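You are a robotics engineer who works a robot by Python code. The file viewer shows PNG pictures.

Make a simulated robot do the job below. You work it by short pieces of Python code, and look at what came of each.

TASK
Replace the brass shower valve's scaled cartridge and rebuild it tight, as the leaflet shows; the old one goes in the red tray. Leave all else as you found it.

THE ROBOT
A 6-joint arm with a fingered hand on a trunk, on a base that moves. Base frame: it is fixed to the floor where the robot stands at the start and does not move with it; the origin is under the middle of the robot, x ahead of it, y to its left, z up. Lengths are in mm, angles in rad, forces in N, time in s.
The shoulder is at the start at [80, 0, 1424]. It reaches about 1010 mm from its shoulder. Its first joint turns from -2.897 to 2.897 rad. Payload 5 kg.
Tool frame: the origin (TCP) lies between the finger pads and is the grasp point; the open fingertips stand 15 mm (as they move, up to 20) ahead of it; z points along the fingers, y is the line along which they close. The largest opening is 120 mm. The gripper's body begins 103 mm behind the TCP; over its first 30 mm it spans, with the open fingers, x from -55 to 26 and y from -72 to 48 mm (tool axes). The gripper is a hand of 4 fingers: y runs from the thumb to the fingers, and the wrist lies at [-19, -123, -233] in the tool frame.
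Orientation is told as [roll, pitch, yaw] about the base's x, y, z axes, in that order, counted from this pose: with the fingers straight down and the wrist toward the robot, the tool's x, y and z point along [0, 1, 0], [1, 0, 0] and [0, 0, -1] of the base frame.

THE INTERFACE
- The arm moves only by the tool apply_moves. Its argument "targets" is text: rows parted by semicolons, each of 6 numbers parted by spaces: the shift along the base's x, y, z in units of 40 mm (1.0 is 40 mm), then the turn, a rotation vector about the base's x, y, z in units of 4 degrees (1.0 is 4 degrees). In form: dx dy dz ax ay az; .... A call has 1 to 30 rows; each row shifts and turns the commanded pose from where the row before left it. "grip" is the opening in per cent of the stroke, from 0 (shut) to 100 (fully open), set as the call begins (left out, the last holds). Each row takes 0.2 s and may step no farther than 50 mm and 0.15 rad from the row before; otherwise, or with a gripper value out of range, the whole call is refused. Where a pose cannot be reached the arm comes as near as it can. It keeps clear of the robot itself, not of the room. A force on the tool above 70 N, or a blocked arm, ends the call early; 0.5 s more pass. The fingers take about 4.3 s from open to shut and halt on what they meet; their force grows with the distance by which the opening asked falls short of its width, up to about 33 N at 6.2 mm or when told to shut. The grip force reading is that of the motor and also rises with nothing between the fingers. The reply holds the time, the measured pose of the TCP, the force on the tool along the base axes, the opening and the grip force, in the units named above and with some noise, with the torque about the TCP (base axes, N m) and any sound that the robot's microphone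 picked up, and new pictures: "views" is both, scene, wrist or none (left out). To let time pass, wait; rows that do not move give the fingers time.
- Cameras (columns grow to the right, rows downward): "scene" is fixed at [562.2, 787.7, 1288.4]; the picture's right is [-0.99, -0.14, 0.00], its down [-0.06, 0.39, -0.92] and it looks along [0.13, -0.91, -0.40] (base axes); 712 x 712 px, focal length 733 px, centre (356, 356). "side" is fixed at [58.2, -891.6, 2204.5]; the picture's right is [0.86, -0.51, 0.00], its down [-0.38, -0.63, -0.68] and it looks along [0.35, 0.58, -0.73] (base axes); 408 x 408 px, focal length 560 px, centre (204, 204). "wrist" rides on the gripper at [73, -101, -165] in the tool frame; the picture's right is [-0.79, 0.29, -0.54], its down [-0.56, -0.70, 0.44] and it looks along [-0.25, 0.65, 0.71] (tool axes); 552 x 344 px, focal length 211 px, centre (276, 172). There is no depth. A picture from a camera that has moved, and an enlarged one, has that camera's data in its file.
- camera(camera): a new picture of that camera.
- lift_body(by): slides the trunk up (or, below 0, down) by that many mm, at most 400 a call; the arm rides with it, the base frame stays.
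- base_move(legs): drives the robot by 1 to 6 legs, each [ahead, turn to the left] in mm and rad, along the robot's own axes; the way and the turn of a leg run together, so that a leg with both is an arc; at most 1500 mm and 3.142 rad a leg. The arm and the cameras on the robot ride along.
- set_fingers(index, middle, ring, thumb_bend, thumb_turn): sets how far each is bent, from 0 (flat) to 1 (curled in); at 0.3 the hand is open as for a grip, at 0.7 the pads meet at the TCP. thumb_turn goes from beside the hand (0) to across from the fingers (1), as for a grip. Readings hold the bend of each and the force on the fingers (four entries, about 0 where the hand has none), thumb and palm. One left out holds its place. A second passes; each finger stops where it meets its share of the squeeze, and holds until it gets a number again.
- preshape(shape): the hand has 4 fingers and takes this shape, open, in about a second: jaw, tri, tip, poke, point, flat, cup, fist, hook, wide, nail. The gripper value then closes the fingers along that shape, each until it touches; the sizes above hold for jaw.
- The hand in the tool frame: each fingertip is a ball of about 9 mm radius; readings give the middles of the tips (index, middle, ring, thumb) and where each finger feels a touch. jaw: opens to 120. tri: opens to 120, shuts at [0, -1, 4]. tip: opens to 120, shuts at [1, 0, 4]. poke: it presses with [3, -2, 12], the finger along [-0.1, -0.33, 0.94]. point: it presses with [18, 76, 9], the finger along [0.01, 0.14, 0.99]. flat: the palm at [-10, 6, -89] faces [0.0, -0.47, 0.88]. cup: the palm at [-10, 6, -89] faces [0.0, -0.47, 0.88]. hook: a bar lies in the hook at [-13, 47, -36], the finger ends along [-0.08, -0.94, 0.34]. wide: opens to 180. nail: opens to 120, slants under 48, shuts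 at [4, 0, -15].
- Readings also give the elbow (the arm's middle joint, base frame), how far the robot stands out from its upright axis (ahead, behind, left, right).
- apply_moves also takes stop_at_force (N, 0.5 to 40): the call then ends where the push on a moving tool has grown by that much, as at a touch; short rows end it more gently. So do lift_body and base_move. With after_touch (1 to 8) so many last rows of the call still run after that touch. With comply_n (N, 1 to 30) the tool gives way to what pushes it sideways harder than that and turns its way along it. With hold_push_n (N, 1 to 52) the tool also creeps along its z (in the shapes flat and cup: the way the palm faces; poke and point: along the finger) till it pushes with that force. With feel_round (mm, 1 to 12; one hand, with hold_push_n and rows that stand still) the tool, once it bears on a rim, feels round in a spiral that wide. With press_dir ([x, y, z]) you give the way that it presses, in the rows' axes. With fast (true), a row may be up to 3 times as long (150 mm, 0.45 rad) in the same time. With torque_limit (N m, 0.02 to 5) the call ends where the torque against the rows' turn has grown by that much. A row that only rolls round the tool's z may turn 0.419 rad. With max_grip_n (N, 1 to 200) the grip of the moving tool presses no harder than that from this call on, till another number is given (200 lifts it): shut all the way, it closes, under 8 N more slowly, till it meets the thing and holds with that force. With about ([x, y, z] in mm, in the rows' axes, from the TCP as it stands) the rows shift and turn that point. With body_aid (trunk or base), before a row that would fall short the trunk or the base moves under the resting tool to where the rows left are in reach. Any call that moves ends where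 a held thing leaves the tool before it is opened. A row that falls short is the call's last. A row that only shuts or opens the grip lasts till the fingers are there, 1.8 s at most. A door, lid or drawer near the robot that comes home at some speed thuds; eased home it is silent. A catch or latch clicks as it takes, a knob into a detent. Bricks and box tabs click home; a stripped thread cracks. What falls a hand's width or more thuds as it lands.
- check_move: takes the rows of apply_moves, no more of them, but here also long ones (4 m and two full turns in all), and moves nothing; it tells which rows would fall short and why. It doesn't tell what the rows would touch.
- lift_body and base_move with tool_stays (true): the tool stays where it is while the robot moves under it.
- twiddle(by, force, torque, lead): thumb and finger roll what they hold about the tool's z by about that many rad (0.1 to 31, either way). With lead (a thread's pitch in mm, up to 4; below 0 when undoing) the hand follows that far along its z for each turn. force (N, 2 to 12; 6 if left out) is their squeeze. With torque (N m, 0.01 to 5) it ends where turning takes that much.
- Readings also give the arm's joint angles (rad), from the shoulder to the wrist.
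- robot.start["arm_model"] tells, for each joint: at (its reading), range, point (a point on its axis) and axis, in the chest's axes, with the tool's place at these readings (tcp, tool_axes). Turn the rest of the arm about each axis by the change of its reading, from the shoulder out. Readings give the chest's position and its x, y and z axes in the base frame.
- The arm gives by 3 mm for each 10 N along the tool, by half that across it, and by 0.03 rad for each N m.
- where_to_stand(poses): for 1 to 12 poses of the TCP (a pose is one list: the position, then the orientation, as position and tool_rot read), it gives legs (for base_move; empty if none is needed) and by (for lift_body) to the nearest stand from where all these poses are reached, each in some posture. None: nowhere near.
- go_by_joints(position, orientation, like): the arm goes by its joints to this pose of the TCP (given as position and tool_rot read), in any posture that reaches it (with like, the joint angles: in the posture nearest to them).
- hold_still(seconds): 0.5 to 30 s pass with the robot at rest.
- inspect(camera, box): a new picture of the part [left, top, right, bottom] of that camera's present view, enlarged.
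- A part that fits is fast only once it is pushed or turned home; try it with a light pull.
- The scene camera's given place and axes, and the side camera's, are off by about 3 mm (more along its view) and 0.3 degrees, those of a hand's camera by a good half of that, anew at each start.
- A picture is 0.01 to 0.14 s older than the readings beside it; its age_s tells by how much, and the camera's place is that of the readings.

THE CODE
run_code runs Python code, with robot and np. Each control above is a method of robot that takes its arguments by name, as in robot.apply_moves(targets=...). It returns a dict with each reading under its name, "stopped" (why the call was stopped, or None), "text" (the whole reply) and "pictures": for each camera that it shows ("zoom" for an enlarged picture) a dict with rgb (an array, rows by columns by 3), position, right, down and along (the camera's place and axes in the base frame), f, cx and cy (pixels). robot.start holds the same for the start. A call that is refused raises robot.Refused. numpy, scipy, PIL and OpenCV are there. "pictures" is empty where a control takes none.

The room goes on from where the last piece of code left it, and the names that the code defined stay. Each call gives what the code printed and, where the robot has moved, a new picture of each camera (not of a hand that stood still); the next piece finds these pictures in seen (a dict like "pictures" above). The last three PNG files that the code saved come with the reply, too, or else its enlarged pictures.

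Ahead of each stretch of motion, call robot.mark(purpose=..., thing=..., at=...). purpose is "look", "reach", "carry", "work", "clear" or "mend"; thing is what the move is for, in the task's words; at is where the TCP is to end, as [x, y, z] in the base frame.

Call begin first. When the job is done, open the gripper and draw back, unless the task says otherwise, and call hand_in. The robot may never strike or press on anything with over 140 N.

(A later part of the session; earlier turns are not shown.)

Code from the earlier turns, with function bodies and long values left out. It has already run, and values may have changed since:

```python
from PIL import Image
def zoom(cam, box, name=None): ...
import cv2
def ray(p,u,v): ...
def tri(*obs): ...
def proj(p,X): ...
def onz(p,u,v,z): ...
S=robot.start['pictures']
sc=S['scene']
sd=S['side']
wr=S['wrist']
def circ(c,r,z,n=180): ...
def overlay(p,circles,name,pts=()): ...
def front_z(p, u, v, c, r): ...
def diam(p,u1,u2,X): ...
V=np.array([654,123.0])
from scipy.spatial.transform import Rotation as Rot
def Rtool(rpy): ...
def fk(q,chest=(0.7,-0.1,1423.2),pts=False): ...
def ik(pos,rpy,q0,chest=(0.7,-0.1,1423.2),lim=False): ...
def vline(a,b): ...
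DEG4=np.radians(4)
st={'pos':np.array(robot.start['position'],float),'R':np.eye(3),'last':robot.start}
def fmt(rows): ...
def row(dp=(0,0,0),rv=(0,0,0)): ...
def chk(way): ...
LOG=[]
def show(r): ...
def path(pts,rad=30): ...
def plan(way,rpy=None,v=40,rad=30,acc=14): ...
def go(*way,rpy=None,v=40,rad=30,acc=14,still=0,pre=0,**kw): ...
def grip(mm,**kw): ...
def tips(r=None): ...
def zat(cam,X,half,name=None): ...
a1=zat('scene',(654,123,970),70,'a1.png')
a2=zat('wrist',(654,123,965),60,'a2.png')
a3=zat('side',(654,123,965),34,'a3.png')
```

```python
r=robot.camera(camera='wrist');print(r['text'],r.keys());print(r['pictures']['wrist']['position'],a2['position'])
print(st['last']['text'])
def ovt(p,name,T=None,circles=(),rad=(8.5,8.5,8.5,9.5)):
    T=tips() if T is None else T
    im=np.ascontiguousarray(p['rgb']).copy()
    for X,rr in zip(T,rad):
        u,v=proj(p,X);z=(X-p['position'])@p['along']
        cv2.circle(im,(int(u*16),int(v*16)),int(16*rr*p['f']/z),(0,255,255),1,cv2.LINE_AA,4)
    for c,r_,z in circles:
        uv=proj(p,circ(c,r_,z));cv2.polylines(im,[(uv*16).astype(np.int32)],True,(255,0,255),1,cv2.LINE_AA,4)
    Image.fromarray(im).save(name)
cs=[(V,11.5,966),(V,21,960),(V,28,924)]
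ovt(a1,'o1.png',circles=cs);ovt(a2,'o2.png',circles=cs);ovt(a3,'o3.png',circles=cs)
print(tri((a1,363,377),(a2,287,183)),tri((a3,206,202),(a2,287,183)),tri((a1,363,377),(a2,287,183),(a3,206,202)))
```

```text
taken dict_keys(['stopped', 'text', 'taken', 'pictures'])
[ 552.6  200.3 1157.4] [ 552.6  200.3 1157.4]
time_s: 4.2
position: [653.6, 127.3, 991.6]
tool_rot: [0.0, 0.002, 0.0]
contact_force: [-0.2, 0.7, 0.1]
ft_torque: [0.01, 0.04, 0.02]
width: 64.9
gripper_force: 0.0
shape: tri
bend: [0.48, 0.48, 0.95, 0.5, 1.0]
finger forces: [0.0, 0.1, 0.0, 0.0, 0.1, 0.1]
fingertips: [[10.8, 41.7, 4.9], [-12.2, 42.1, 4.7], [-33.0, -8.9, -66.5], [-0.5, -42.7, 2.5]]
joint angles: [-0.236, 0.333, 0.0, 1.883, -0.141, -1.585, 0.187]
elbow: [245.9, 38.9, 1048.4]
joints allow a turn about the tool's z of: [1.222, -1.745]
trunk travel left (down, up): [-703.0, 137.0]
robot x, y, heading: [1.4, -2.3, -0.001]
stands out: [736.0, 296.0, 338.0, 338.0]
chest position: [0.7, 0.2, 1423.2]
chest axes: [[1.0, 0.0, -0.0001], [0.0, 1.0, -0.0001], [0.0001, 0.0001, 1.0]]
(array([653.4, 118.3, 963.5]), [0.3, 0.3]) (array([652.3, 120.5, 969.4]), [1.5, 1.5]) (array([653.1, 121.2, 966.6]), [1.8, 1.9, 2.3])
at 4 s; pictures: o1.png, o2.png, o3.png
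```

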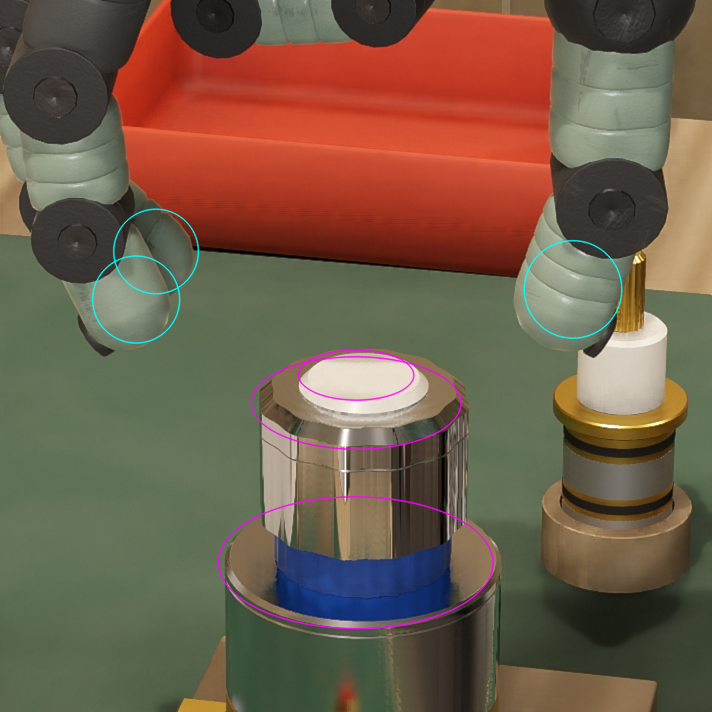

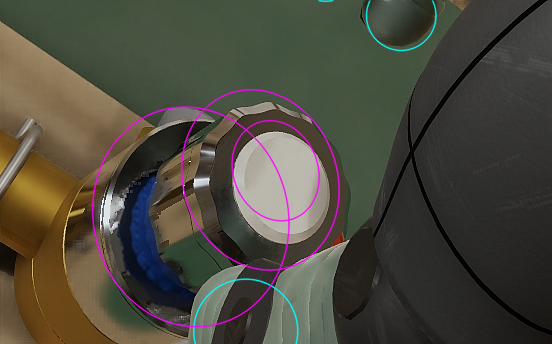

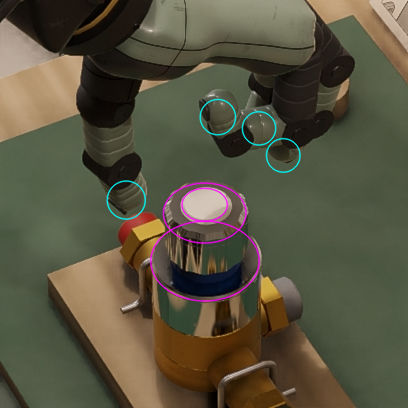

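```python
def show(r):
    st['last']=r;LOG.append(r)
    keys=['time_s','position','tool_rot','contact_force','ft_torque','width','gripper_force','finger forces','fingertips']
    print(' | '.join(f"{k}: {r[k]}" for k in keys if k in r))
    known=set(robot.start.keys())|{"joints allow a turn about the tool's z of"}
    ex={k:v for k,v in r.items() if k not in known}
    if r.get('stopped') or ex: print('   stopped:',r.get('stopped'),ex)
    return r
go((652,119.5,978),(652,119.5,954),v=14,acc=8,rad=10)
a1=zat('scene',(652,120,950),60);a2=zat('wrist',(652,120,955),50);a3=zat('side',(652,120,950),34)
V=np.array([652,119.5]);cs=[(V,11.5,966),(V,21,960),(V,28,924)]
ovt(a1,'o1.png',circles=cs);ovt(a2,'o2.png',circles=cs);ovt(a3,'o3.png',circles=cs)
```

```text
time_s: 5.4 | position: [652.3, 122.3, 952.9] | tool_rot: [0.0, 0.002, 0.0] | contact_force: [-0.4, -0.7, 0.1] | ft_torque: [0.01, -0.01, 0.02] | width: 64.9 | gripper_force: 0.0 | finger forces: [0.0, 0.0, 0.0, 0.0, 0.0, 0.1] | fingertips: [[10.8, 41.7, 4.9], [-12.2, 42.1, 4.7], [-33.0, -8.9, -66.5], [-0.5, -42.7, 2.5]]
at 5 s; pictures: scene, wrist, side, o1.png, o2.png, o3.png
```

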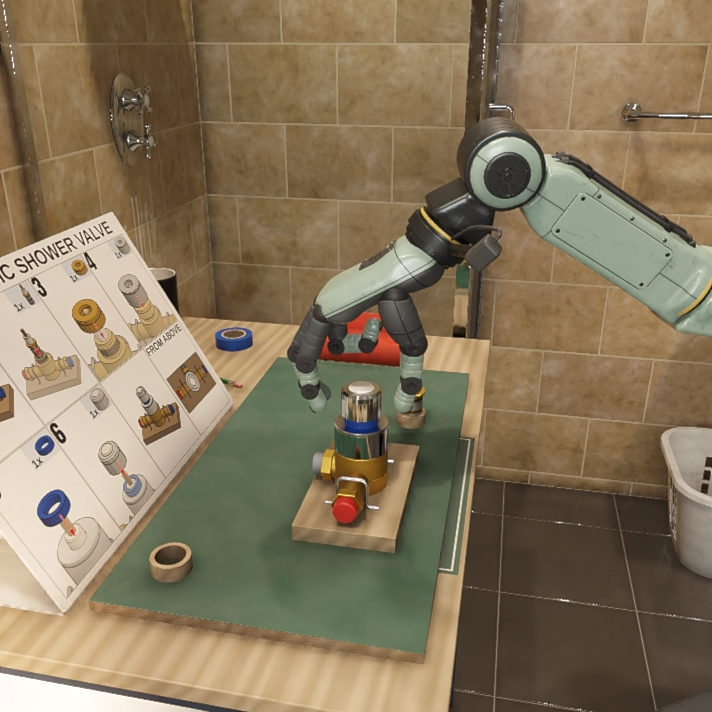

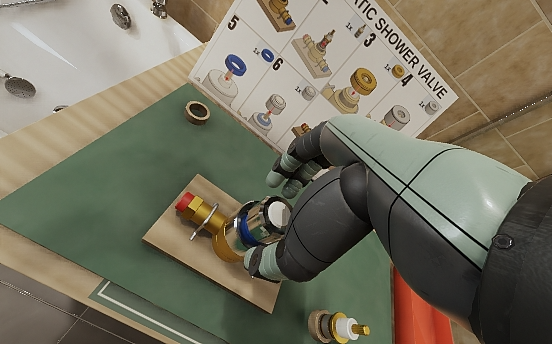

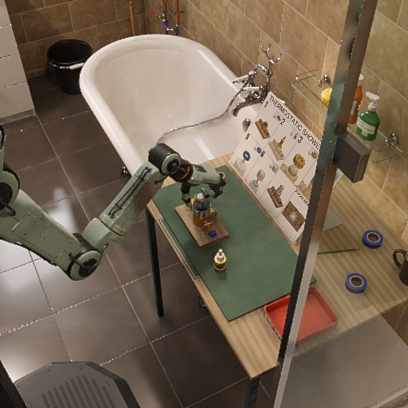

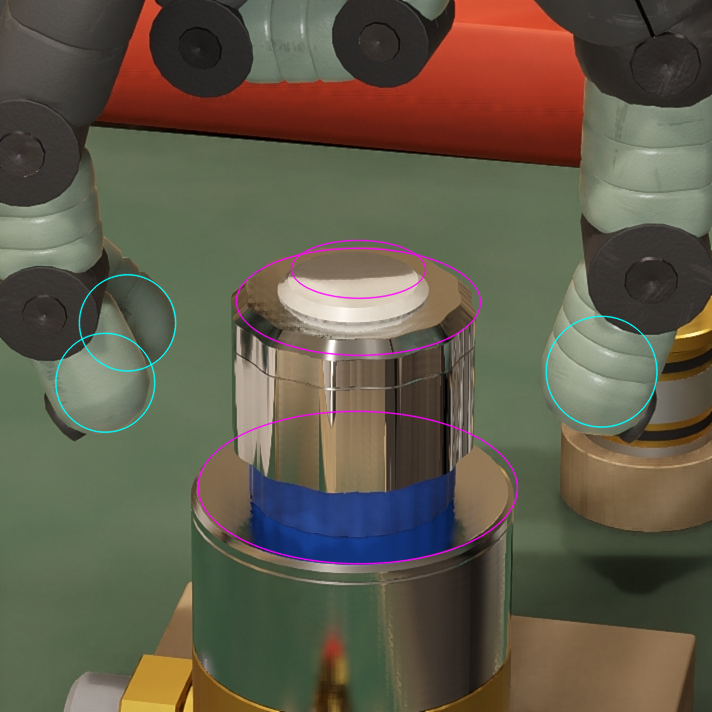

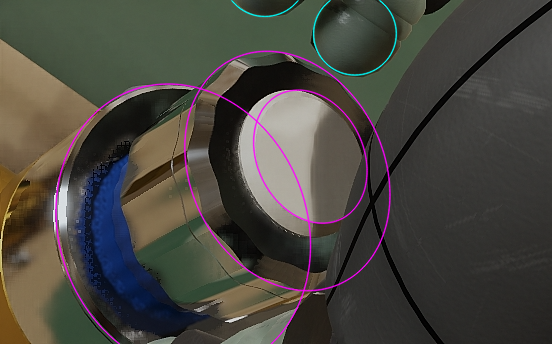

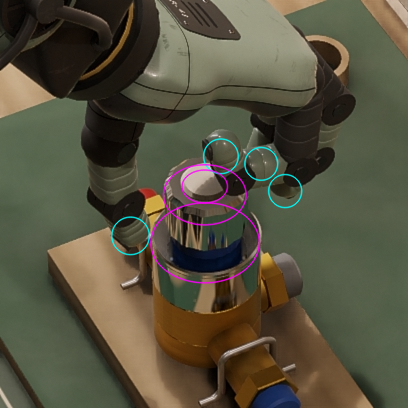

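```python
def sync(): st['pos']=np.array(st['last']['position'],float)
sync()
go((652.5,120.6,953.2),grip=0,max_grip_n=25,still=7)
print(st['last']['text'])
a1=zat('scene',(652,120,950),60,'a1.png');a2=zat('wrist',(652,120,955),60,'a2.png')
```

```text
time_s: 7.5 | position: [652.8, 118.7, 955.2] | tool_rot: [0.0, 0.002, 0.0] | contact_force: [-0.6, -0.4, 0.2] | ft_torque: [-0.04, 0.02, 0.0] | width: 34.3 | gripper_force: 19.0 | finger forces: [7.3, 8.5, 0.0, 0.0, 16.8, 0.1] | fingertips: [[12.0, 24.0, 5.1], [-10.8, 24.8, 3.1], [-33.4, -8.3, -72.4], [-0.3, -27.6, 3.6]]
   stopped: None {'mean force': [0.3, -0.1, -0.17], 'touch': [[9.3, 18.3, 4.9], [-8.9, 19.2, 4.1], None, [1.2, -20.7, 3.5]]}
time_s: 7.5
position: [652.8, 118.7, 955.2]
tool_rot: [0.0, 0.002, 0.0]
contact_force: [-0.6, -0.4, 0.2]
mean force: [0.3, -0.1, -0.17]
ft_torque: [-0.04, 0.02, 0.0]
width: 34.3
gripper_force: 19.0
shape: tri
bend: [0.6, 0.6, 0.99, 0.57, 1.0]
finger forces: [7.3, 8.5, 0.0, 0.0, 16.8, 0.1]
fingertips: [[12.0, 24.0, 5.1], [-10.8, 24.8, 3.1], [-33.4, -8.3, -72.4], [-0.3, -27.6, 3.6]]
touch: [[9.3, 18.3, 4.9], [-8.9, 19.2, 4.1], -, [1.2, -20.7, 3.5]]
joint angles: [-0.22, 0.283, 0.0, 1.838, -0.133, -1.489, 0.187]
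elbow: [227.2, 34.2, 1045.6]
joints allow a turn about the tool's z of: [1.396, -1.92]
trunk travel left (down, up): [-703.0, 137.0]
robot x, y, heading: [1.4, -2.3, -0.001]
stands out: [724.0, 296.0, 338.0, 338.0]
chest position: [0.8, -0.1, 1423.2]
chest axes: [[1.0, 0.0, -0.0002], [0.0, 1.0, 0.0001], [0.0002, -0.0001, 1.0]]
at 7 s; pictures: scene, wrist, side, a1.png, a2.png
```

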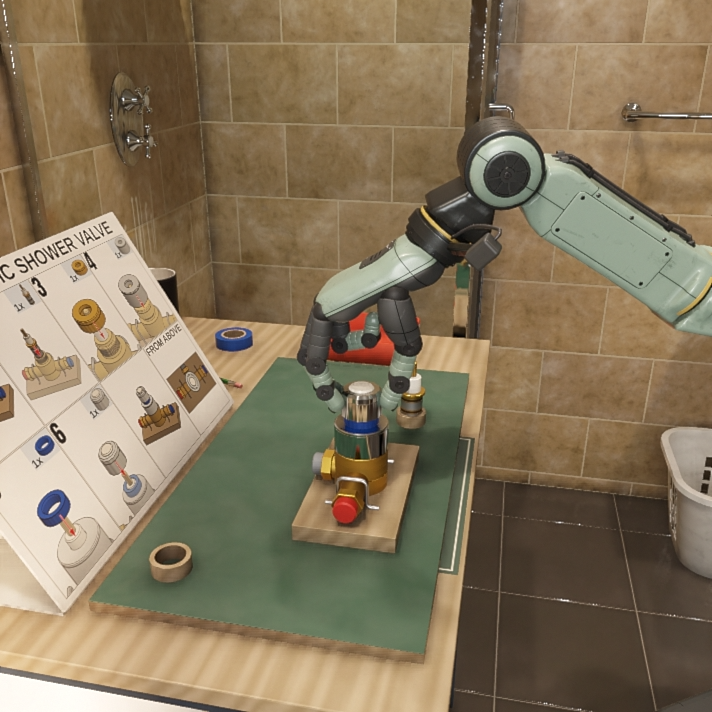

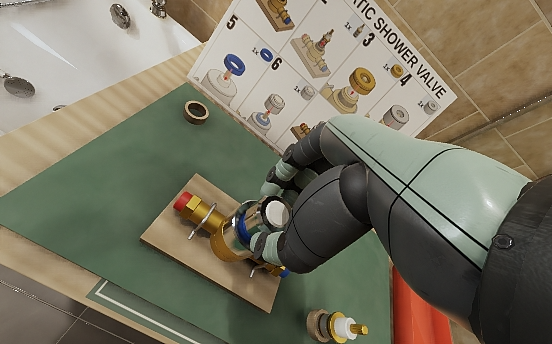

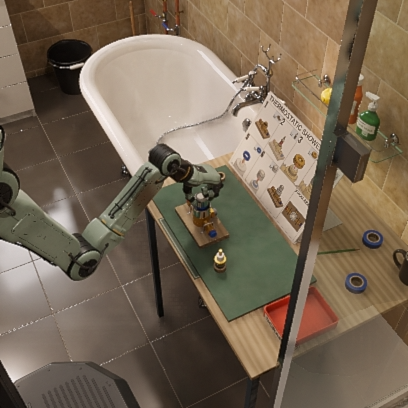

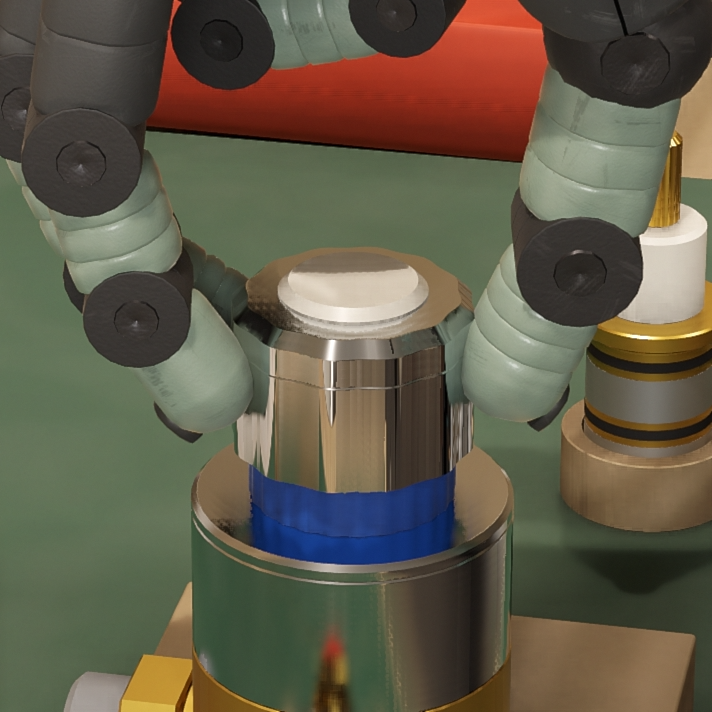

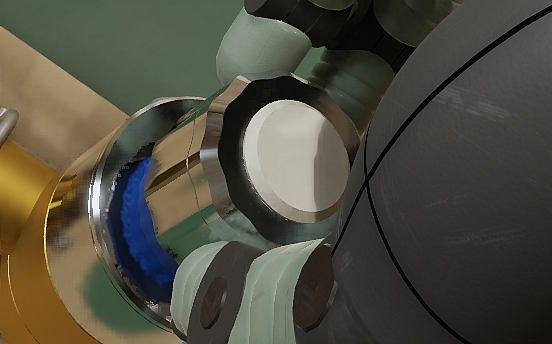

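```python
G={}
G['knob']=dict(r=st['last'],scene=a1,wrist=a2)
print('cap centre from wrist',onz(a2,302,156,965))
robot.mark(purpose='work',thing='knob',at=[653,119,990])
sync();p=st['pos'].copy()
go(p+[0,0,6],v=2,acc=2)
a1=zat('scene',(652,120,950),60,'a1.png')
```

```text
cap centre from wrist [652.  120.4 965. ]
time_s: 8.6 | position: [652.9, 119.9, 961.4] | tool_rot: [0.0, 0.0, 0.0] | contact_force: [-0.1, 0.3, -0.1] | ft_torque: [-0.02, 0.03, -0.02] | width: 32.0 | gripper_force: 24.9 | finger forces: [10.9, 11.7, 0.1, 0.1, 22.3, 0.1] | fingertips: [[11.9, 22.7, 3.5], [-10.7, 23.8, 3.5], [-33.1, -4.8, -78.2], [0.4, -29.0, 2.3]]
   stopped: None {'touch': [[8.8, 17.5, 5.5], [-9.8, 17.9, 3.1], None, [0.8, -22.3, 3.2]], 'heard': 'pop'}
at 9 s; pictures: scene, wrist, side, a1.png
```

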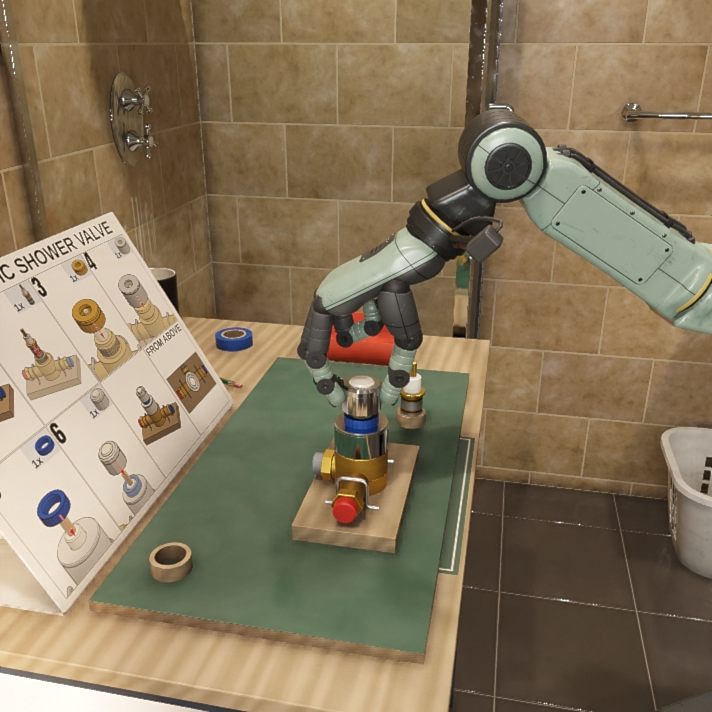

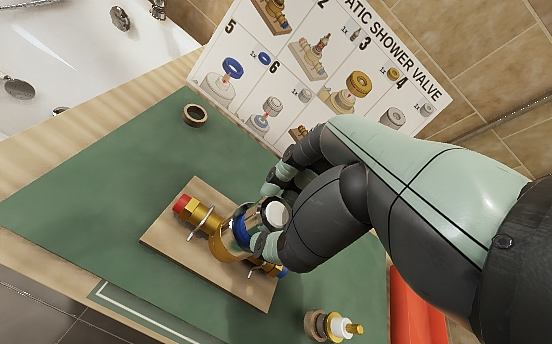

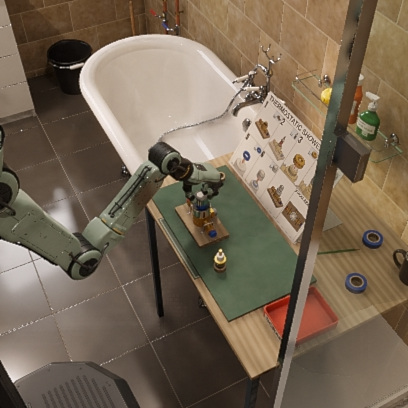

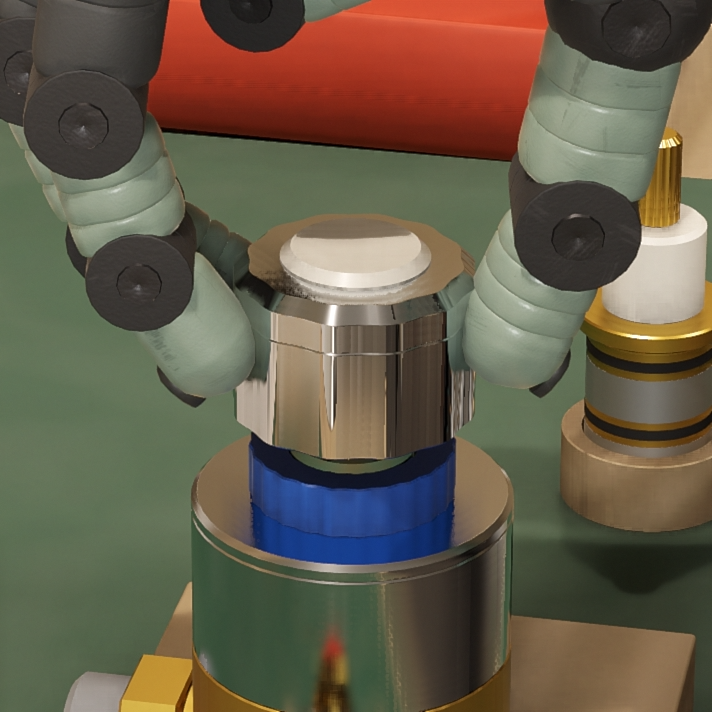

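```python
G['knob']['free']=st['last']
robot.mark(purpose='carry',thing='knob',at=[720,280,853])
go((652.8,118.7,1010),(720,280,985),(720,280,862),rad=28,acc=12)
sync();p=st['pos'].copy()
go(p+[0,0,-14],v=2,acc=2,stop_at_force=2.5)
a1=zat('scene',(720,280,850),70,'a1.png');a3=zat('scene',(652,120,930),60,'a3.png');a4=zat('side',(652,120,930),34,'a4.png')
```

```text
time_s: 11.2 | position: [718.0, 279.3, 861.4] | tool_rot: [0.0, 0.0, 0.0] | contact_force: [-1.0, 0.0, -1.0] | ft_torque: [0.0, 0.04, 0.0] | width: 31.3 | gripper_force: 25.3 | finger forces: [11.7, 11.5, 0.0, 0.0, 21.9, 0.0] | fingertips: [[11.9, 22.7, 3.5], [-10.7, 23.8, 3.5], [-33.1, -4.8, -78.2], [-0.5, -28.2, 2.8]]
   stopped: None {'touch': [[8.6, 17.6, 3.8], [-8.8, 18.0, 3.8], None, [1.2, -21.3, 3.6]]}
time_s: 13.0 | position: [720.2, 280.1, 854.2] | tool_rot: [0.0, 0.0, 0.0] | contact_force: [-0.4, 0.7, -0.6] | ft_torque: [-0.02, 0.0, 0.01] | width: 31.5 | gripper_force: 25.5 | finger forces: [12.6, 12.5, 0.0, 0.0, 23.6, 0.0] | fingertips: [[11.9, 22.7, 3.5], [-10.7, 23.8, 3.5], [-33.1, -4.8, -78.2], [1.6, -27.6, 3.3]]
   stopped: stopped in row 7: the force on the tool changed by as much as was asked; the commanded pose now lies on the row's line, as far along as the tool got {'touch': [[9.7, 18.2, 3.8], [-8.8, 17.9, 4.6], None, [0.9, -21.0, 2.8]], 'stopped in row 7': "the force on the tool changed by as much as was asked; the commanded pose now lies on the row's line, as far along as the tool got"}
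at 13 s; pictures: scene, wrist, side, a1.png, a3.png, a4.png
```

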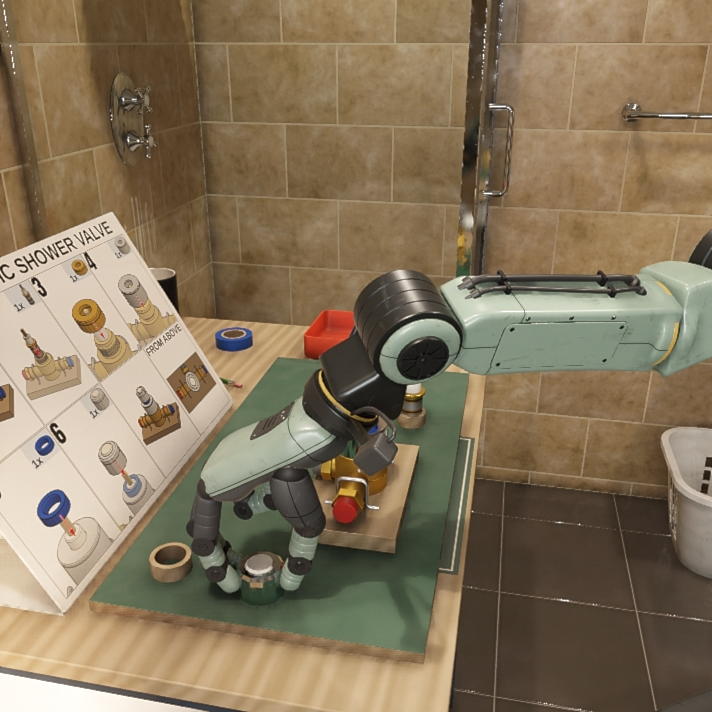

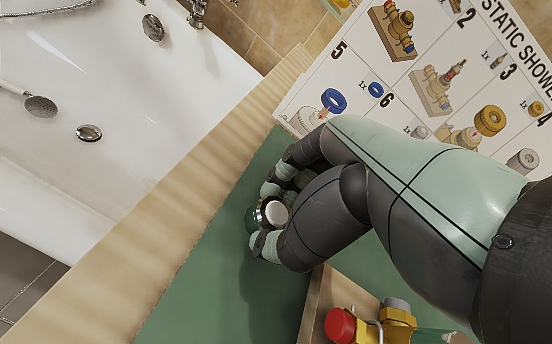

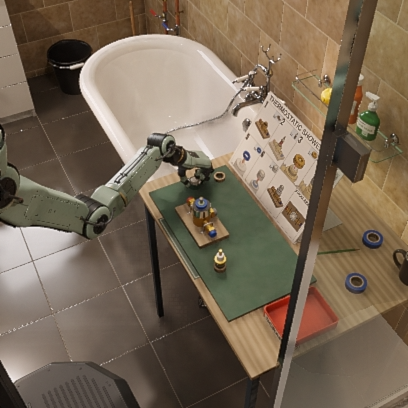

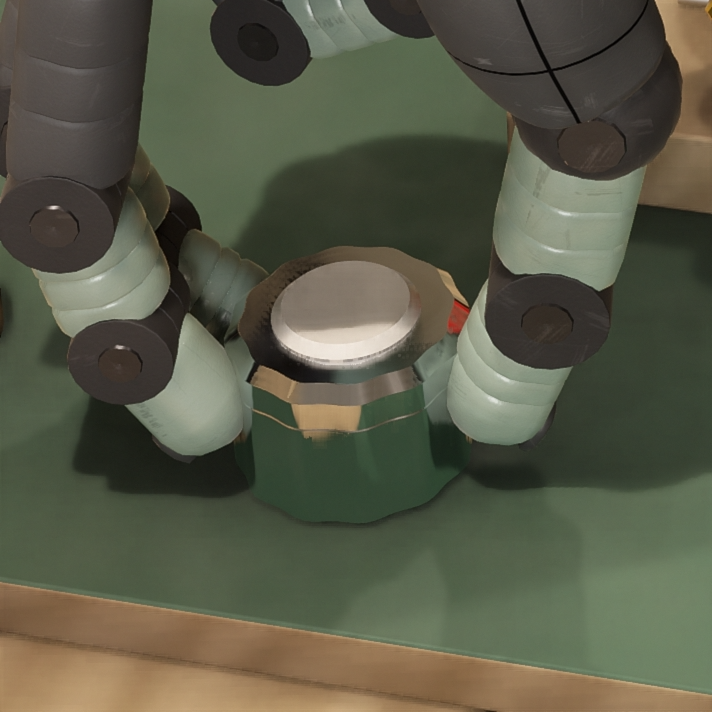

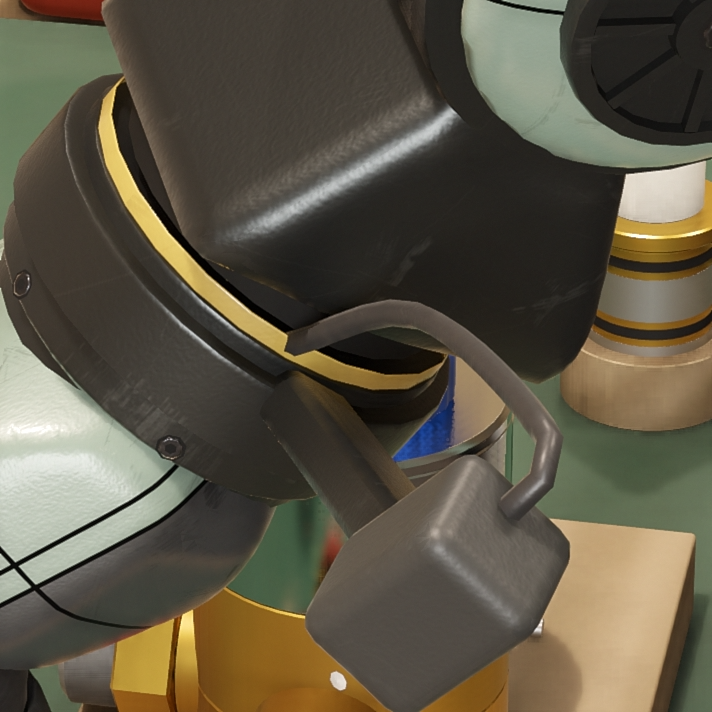

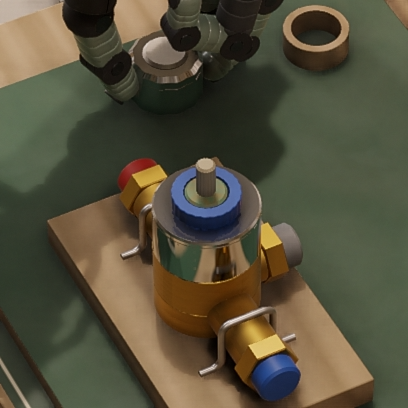

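```python
G['knob']['park']=st['last']
def go(*way,rpy=None,v=40,rad=30,acc=14,still=0,pre=0,**kw):
    rows,Rn=plan(way,rpy,v,rad,acc)
    rows=[row()]*pre+rows+[row()]*still
    r=robot.apply_moves(targets=fmt(rows),**kw)
    st['R']=Rn
    st['pos']=np.array(way[-1],float)
    if r['stopped'] or 'hold_push_n' in kw:
        st['pos'][2]=r['position'][2]
        if np.linalg.norm(st['pos']-r['position'])>4: st['pos']=np.array(r['position'],float)
    if 'comply_n' in kw or 'feel_round' in kw: st['pos']=np.array(r['position'],float)
    print('aim',st['pos'],end=' ')
    return show(r)
st['pos']=np.array([719.5,280.8,854.0])
robot.mark(purpose='clear',thing='knob',at=[720,280,900])
grip(54)
robot.mark(purpose='reach',thing='blue ring',at=[652.5,119.5,938])
go((719.5,280.8,985),(652.5,119.7,1005),(652.5,119.7,946),rad=35,acc=12)
a1=zat('scene',(652,120,935),60,'a1.png');a2=zat('wrist',(652,120,935),50,'a2.png');a3=zat('scene',(720,280,850),60,'a3.png')
```

```text
time_s: 14.4 | position: [720.2, 280.1, 854.4] | tool_rot: [0.0, 0.0, 0.0] | contact_force: [0.0, -0.2, 0.3] | ft_torque: [0.02, 0.0, -0.03] | width: 53.5 | gripper_force: 0.1 | finger forces: [0.0, 0.0, 0.1, 0.1, 0.1, 0.0] | fingertips: [[10.9, 37.0, 4.6], [-10.9, 36.3, 4.8], [-33.0, -8.6, -66.4], [0.1, -36.9, 3.6]]
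   stopped: None {'mean force': [0.05, 0.05, -0.06]}
aim [652.5 119.7 946. ] time_s: 17.0 | position: [653.3, 118.3, 946.2] | tool_rot: [0.0, 0.0, 0.0] | contact_force: [-0.5, 0.1, 0.1] | ft_torque: [-0.04, -0.01, 0.0] | width: 54.2 | gripper_force: 0.0 | finger forces: [0.0, 0.0, 0.1, 0.0, 0.0, 0.1] | fingertips: [[10.9, 37.0, 4.6], [-10.9, 36.3, 4.8], [-32.8, -9.5, -66.3], [0.1, -36.9, 3.6]]
at 17 s; pictures: scene, wrist, side, a1.png, a2.png, a3.png
```

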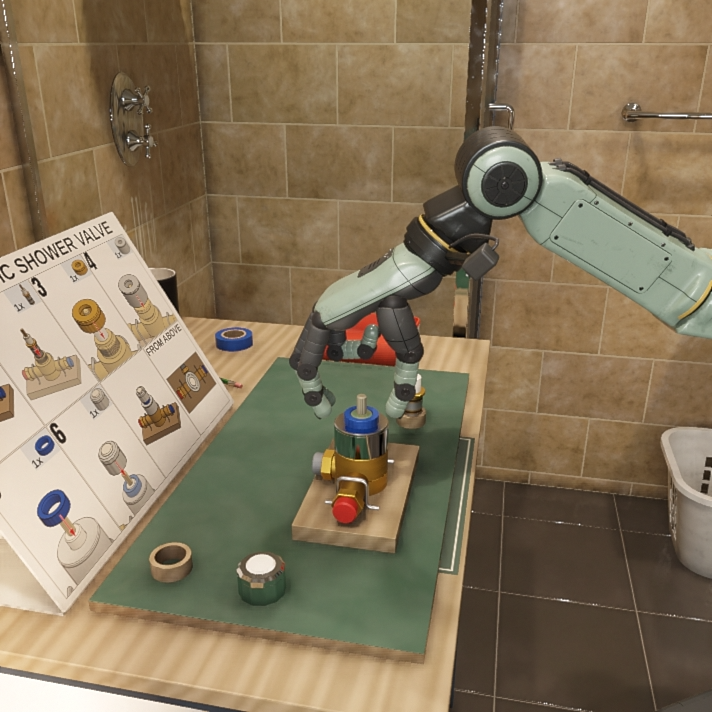

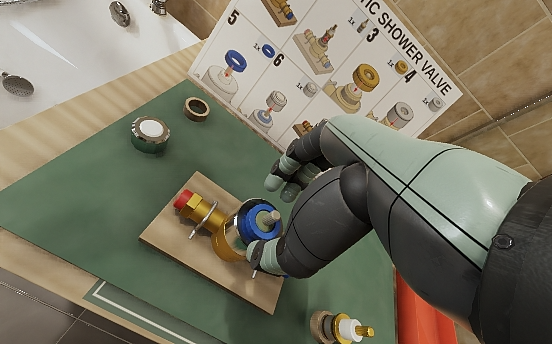

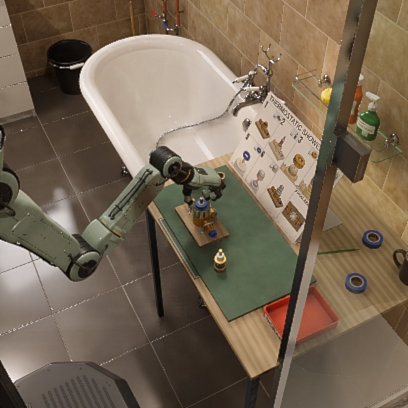

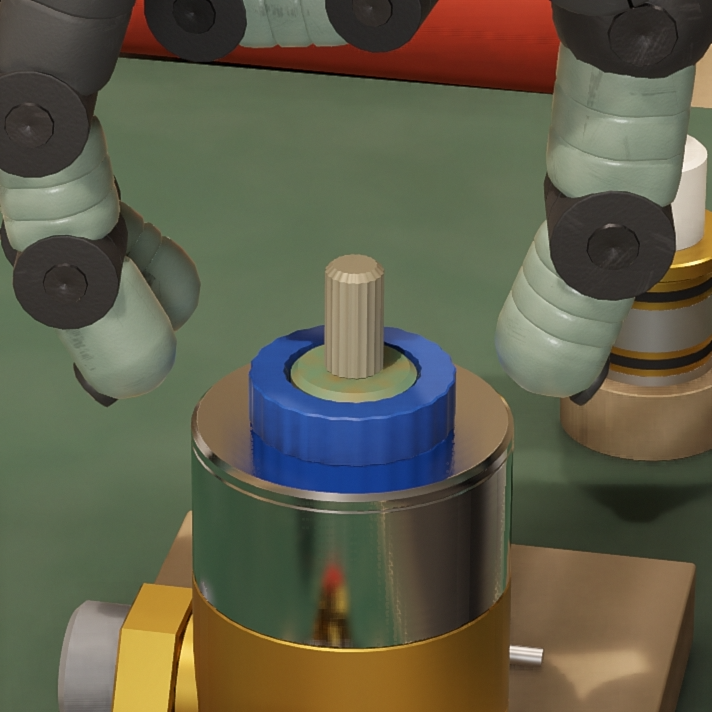

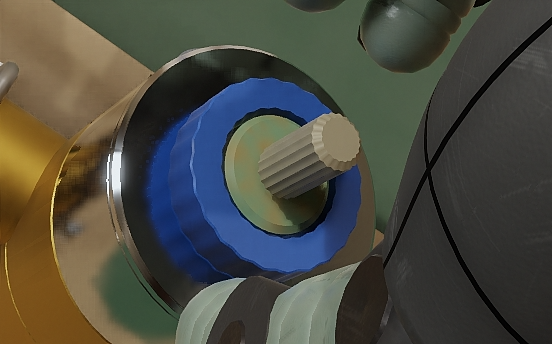

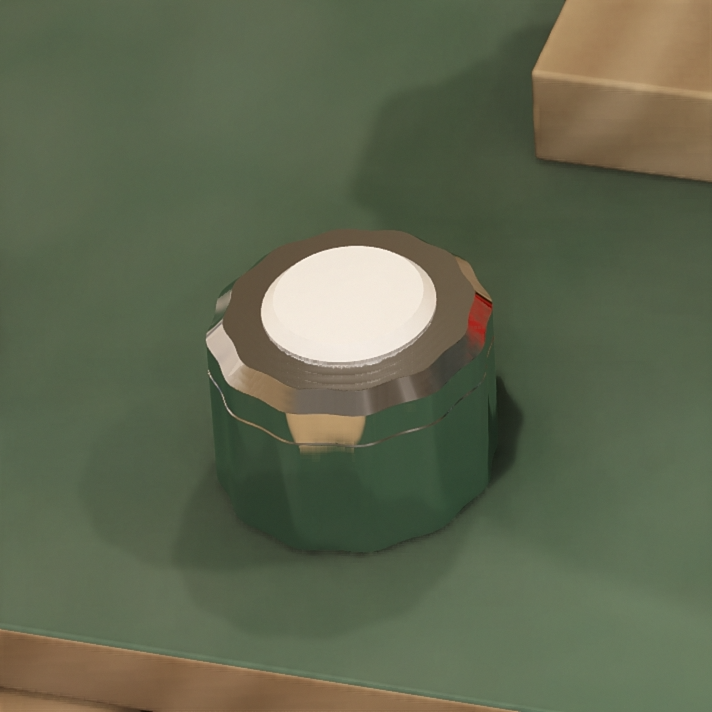

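```python
G['ring']=dict(scene0=a1,wrist0=a2)
print('stem top',tri((a1,354,263),(a2,341,138)),onz(a2,341,138,955), 'ring centre',onz(a2,276,174,935))
go((652.5,119.7,938.2),v=4,acc=3)
go((652.5,119.7,938.19),grip=0,max_grip_n=16,still=7)
a1=zat('scene',(652,120,935),60,'a1.png');a2=zat('wrist',(652,120,935),50,'a2.png')
```

```text
stem top (array([653.1, 119.1, 953.6]), [0.5, 0.5]) [652.8 119.5 955. ] ring centre [651.9 120.1 935. ]
aim [652.5 119.7 938.2] time_s: 18.0 | position: [652.2, 118.8, 936.9] | tool_rot: [0.0, 0.0, 0.0] | contact_force: [0.4, 0.6, 0.1] | ft_torque: [0.02, -0.04, -0.01] | width: 54.2 | gripper_force: 0.1 | finger forces: [0.0, 0.0, 0.0, 0.0, 0.0, 0.0] | fingertips: [[10.9, 37.0, 4.6], [-10.9, 36.3, 4.8], [-32.8, -9.5, -66.3], [0.1, -36.9, 3.6]]
aim [652.5  119.7  938.19] time_s: 20.9 | position: [653.6, 118.9, 937.9] | tool_rot: [-0.002, 0.0, -0.002] | contact_force: [0.5, -0.8, 2.4] | ft_torque: [-0.05, -0.01, -0.05] | width: 33.1 | gripper_force: 16.2 | finger forces: [6.9, 8.5, 0.0, 0.0, 12.4, 0.1] | fingertips: [[11.1, 23.4, 5.4], [-11.3, 29.0, 4.7], [-33.6, -4.7, -77.9], [1.3, -27.1, 2.8]]
   stopped: None {'mean force': [0.62, -0.79, 1.69], 'touch': [[5.7, 26.2, 15.1], [-6.2, 25.8, 14.9], None, [-1.6, -26.5, 12.0]]}
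at 21 s; pictures: scene, wrist, side, a1.png, a2.png
```

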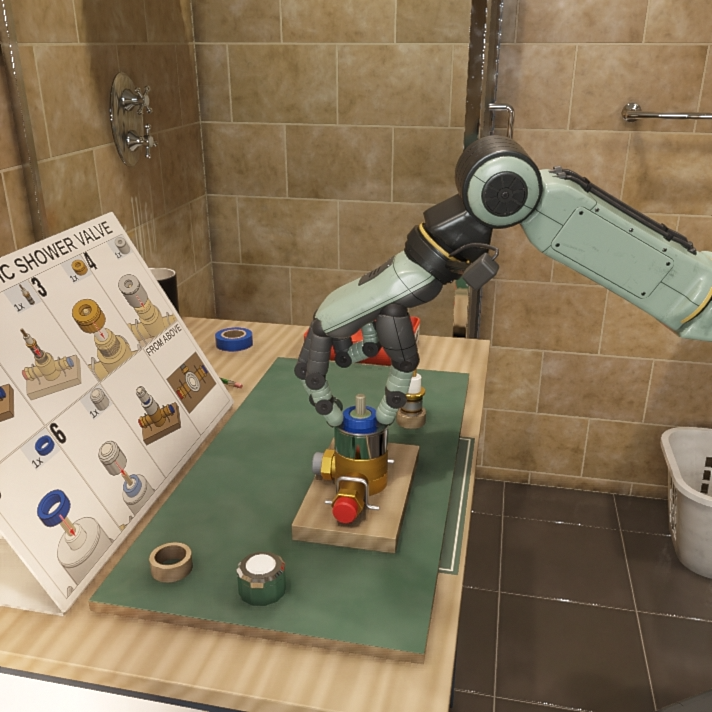

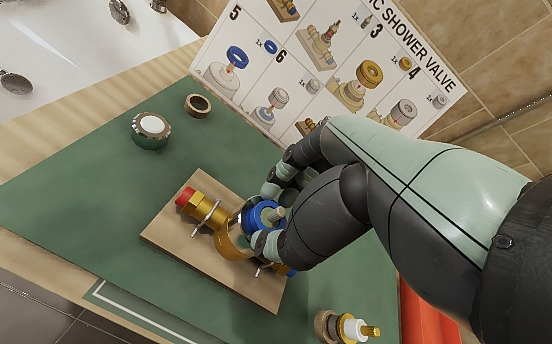

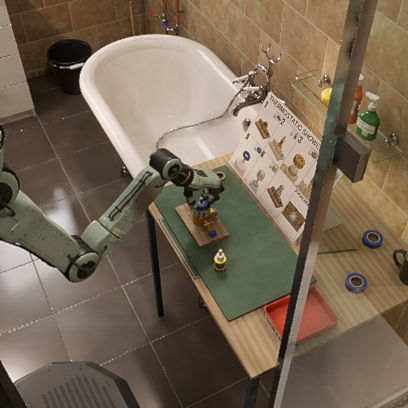

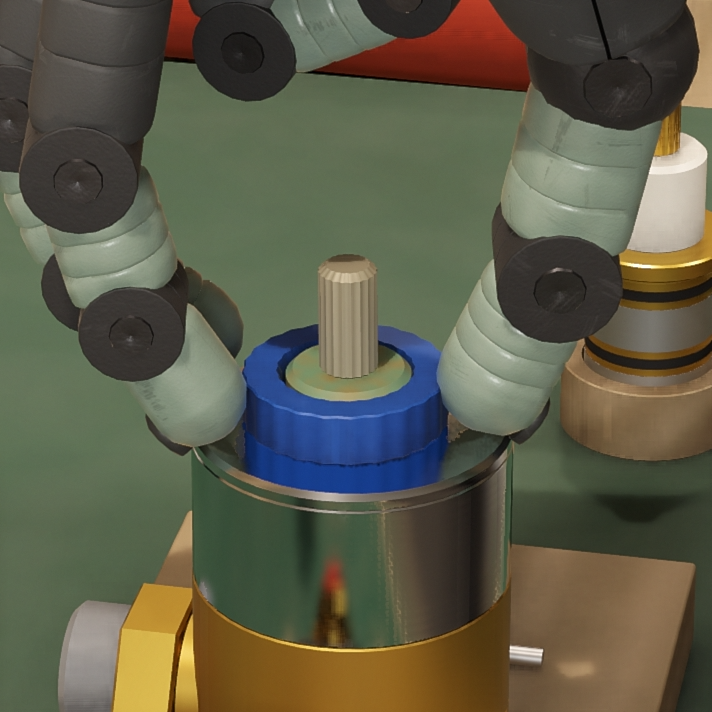

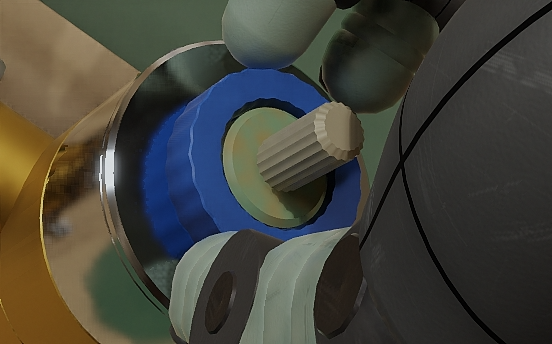

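```python
go((652.3,119.9,940.0),grip=0,max_grip_n=3,still=2)
show(robot.apply_moves(targets=fmt([row()]*4),grip=0,max_grip_n=14))
a1=zat('scene',(652,120,935),60,'a1.png');a2=zat('wrist',(652,120,935),50,'a2.png')
```

```text
aim [652.3 119.9 940. ] time_s: 22.0 | position: [652.4, 119.8, 940.0] | tool_rot: [0.0, 0.0, 0.0] | contact_force: [-0.1, -0.5, 1.7] | ft_torque: [0.02, -0.02, 0.02] | width: 32.4 | gripper_force: 3.1 | finger forces: [2.2, 0.0, 0.0, 0.1, 1.9, 0.0] | fingertips: [[11.7, 22.9, 5.2], [-11.2, 24.6, 4.1], [-33.8, -6.9, -74.1], [-0.5, -26.3, 2.8]]
   stopped: None {'mean force': [-0.64, 0.24, 1.18], 'touch': [[8.5, 20.0, 9.2], None, None, [0.9, -18.3, 4.3]]}
time_s: 23.3 | position: [652.9, 119.8, 944.3] | tool_rot: [0.005, -0.004, 0.001] | contact_force: [-0.1, 0.2, 9.5] | ft_torque: [0.11, -0.08, 0.01] | width: 24.1 | gripper_force: 11.4 | finger forces: [8.4, 0.7, 0.0, 0.0, 6.2, 0.1] | fingertips: [[10.9, 14.9, 4.0], [-11.2, 20.8, 2.7], [-33.6, -6.4, -76.5], [-0.2, -17.7, 1.8]]
   stopped: None {'mean force': [-0.8, 0.36, 5.28], 'touch': [[10.1, 13.4, 10.8], [-5.9, 16.4, 13.3], None, [-3.5, -18.1, 12.8]]}
at 23 s; pictures: scene, wrist, side, a1.png, a2.png
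```

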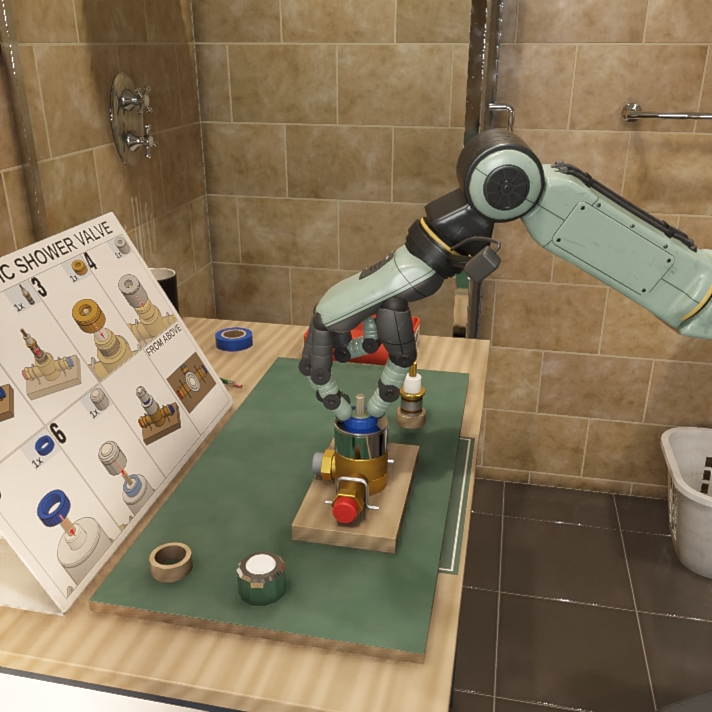

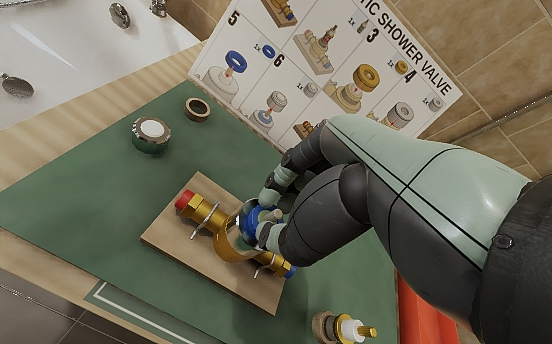

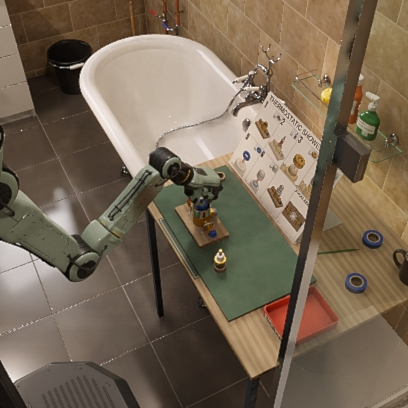

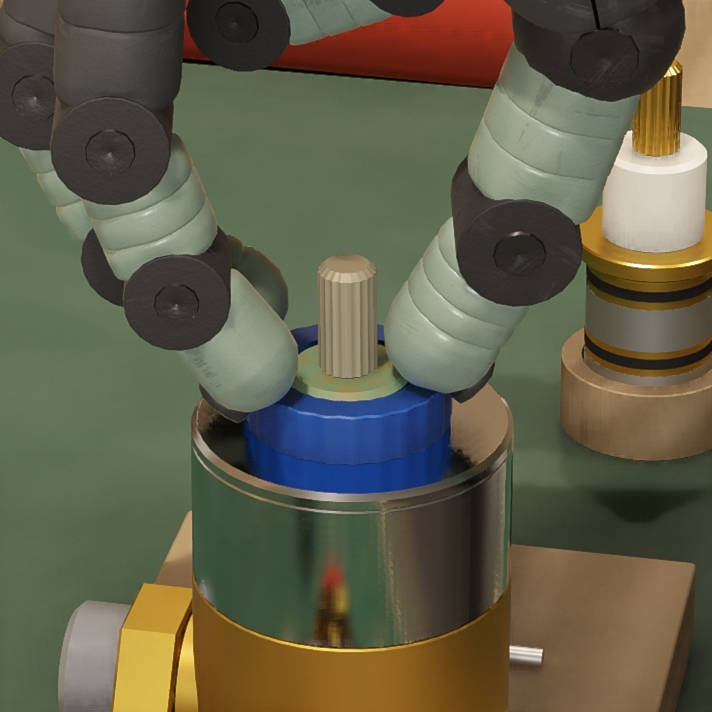

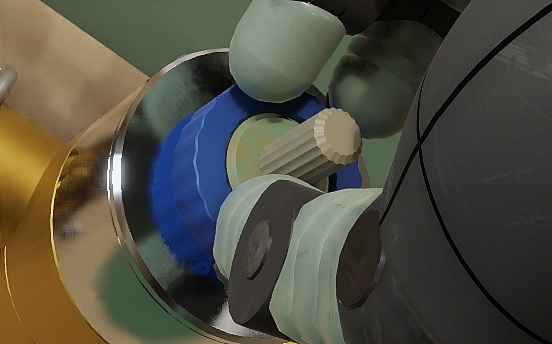

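```python
robot.mark(purpose='work',thing='blue ring',at=[652.3,119.9,950])
go((652.3,119.9,949),v=2,acc=2)
a1=zat('scene',(652,120,935),60,'a1.png');a2=zat('wrist',(652,120,940),50,'a2.png')
```

```text
aim [652.3 119.9 949. ] time_s: 24.6 | position: [653.3, 119.6, 948.0] | tool_rot: [0.0, 0.0, -0.002] | contact_force: [-0.2, -0.1, -0.1] | ft_torque: [0.0, 0.02, 0.02] | width: 24.1 | gripper_force: 9.6 | finger forces: [0.8, 1.5, 0.0, 0.1, 2.7, 0.1] | fingertips: [[11.1, 16.1, 4.8], [-11.3, 21.3, 2.9], [-32.8, -5.0, -77.7], [1.4, -17.8, 3.1]]
   stopped: None {'touch': [[5.0, 16.5, 13.3], [-6.5, 16.5, 12.9], None, [-2.8, -18.8, 12.5]]}
at 25 s; pictures: scene, wrist, side, a1.png, a2.png
```

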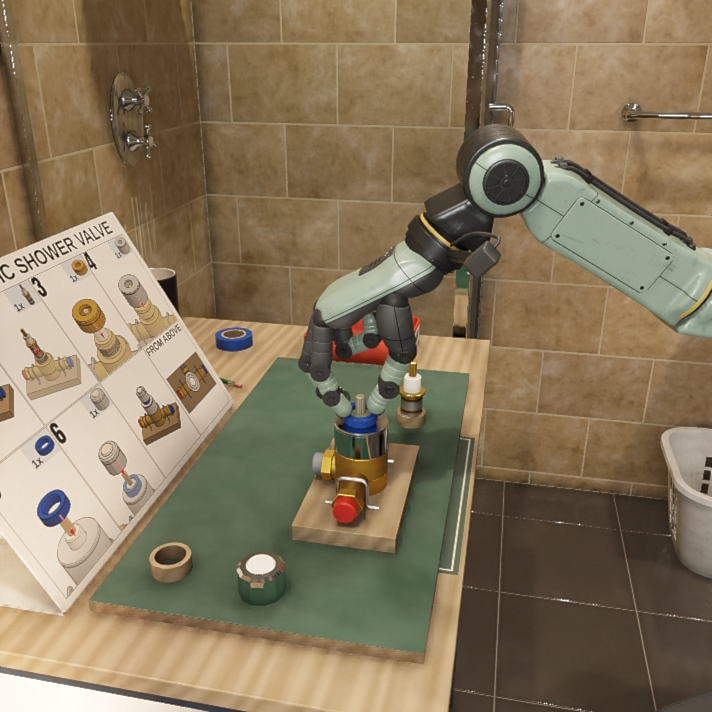

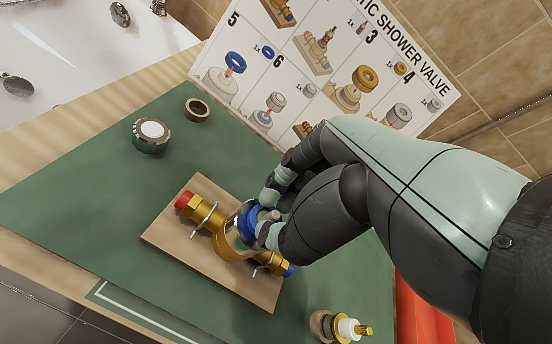

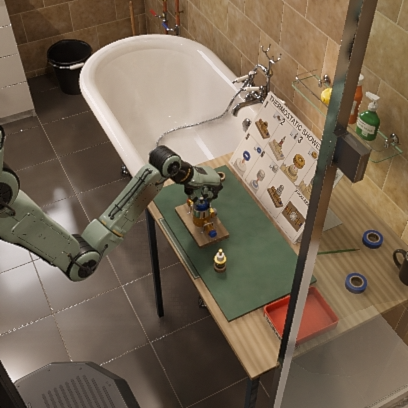

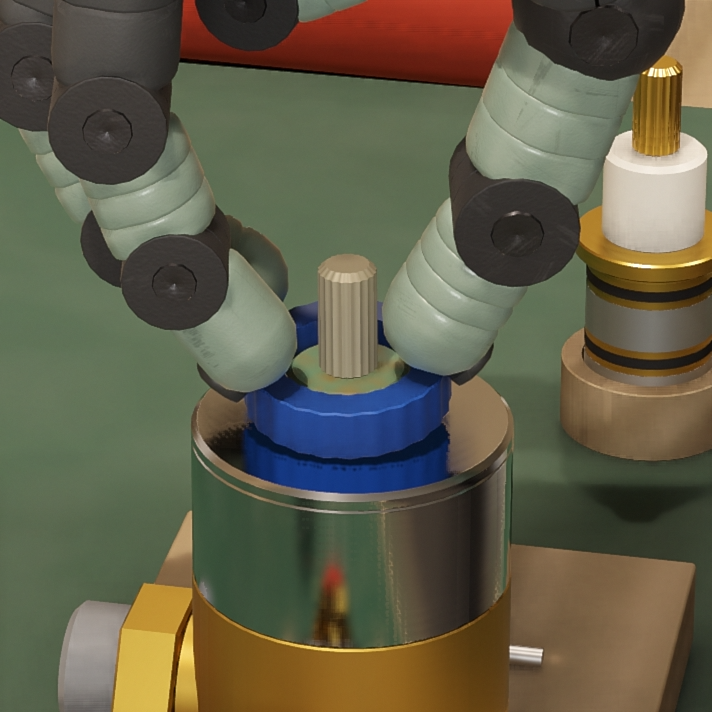

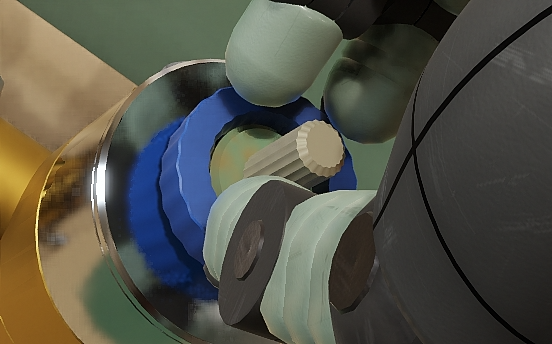

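```python
go((652.6,119.9,968),v=5,acc=3)
a1=zat('scene',(652,120,950),60,'a1.png');a2=zat('wrist',(652,120,960),50,'a2.png');a3=zat('side',(652,120,950),25,'a3.png')
```

```text
aim [652.6 119.9 968. ] time_s: 25.9 | position: [654.2, 120.0, 967.7] | tool_rot: [0.0, 0.0, -0.002] | contact_force: [0.0, -0.1, -0.9] | ft_torque: [-0.02, 0.03, 0.02] | width: 24.1 | gripper_force: 9.7 | finger forces: [0.8, 1.5, 0.1, 0.0, 2.6, 0.1] | fingertips: [[11.1, 16.1, 4.8], [-11.3, 21.3, 2.9], [-32.8, -5.0, -77.7], [1.4, -17.8, 3.1]]
   stopped: None {'touch': [[4.7, 17.6, 13.5], [-6.7, 17.2, 13.4], None, [-3.2, -17.6, 13.2]]}
at 26 s; pictures: scene, wrist, side, a1.png, a2.png, a3.png
```

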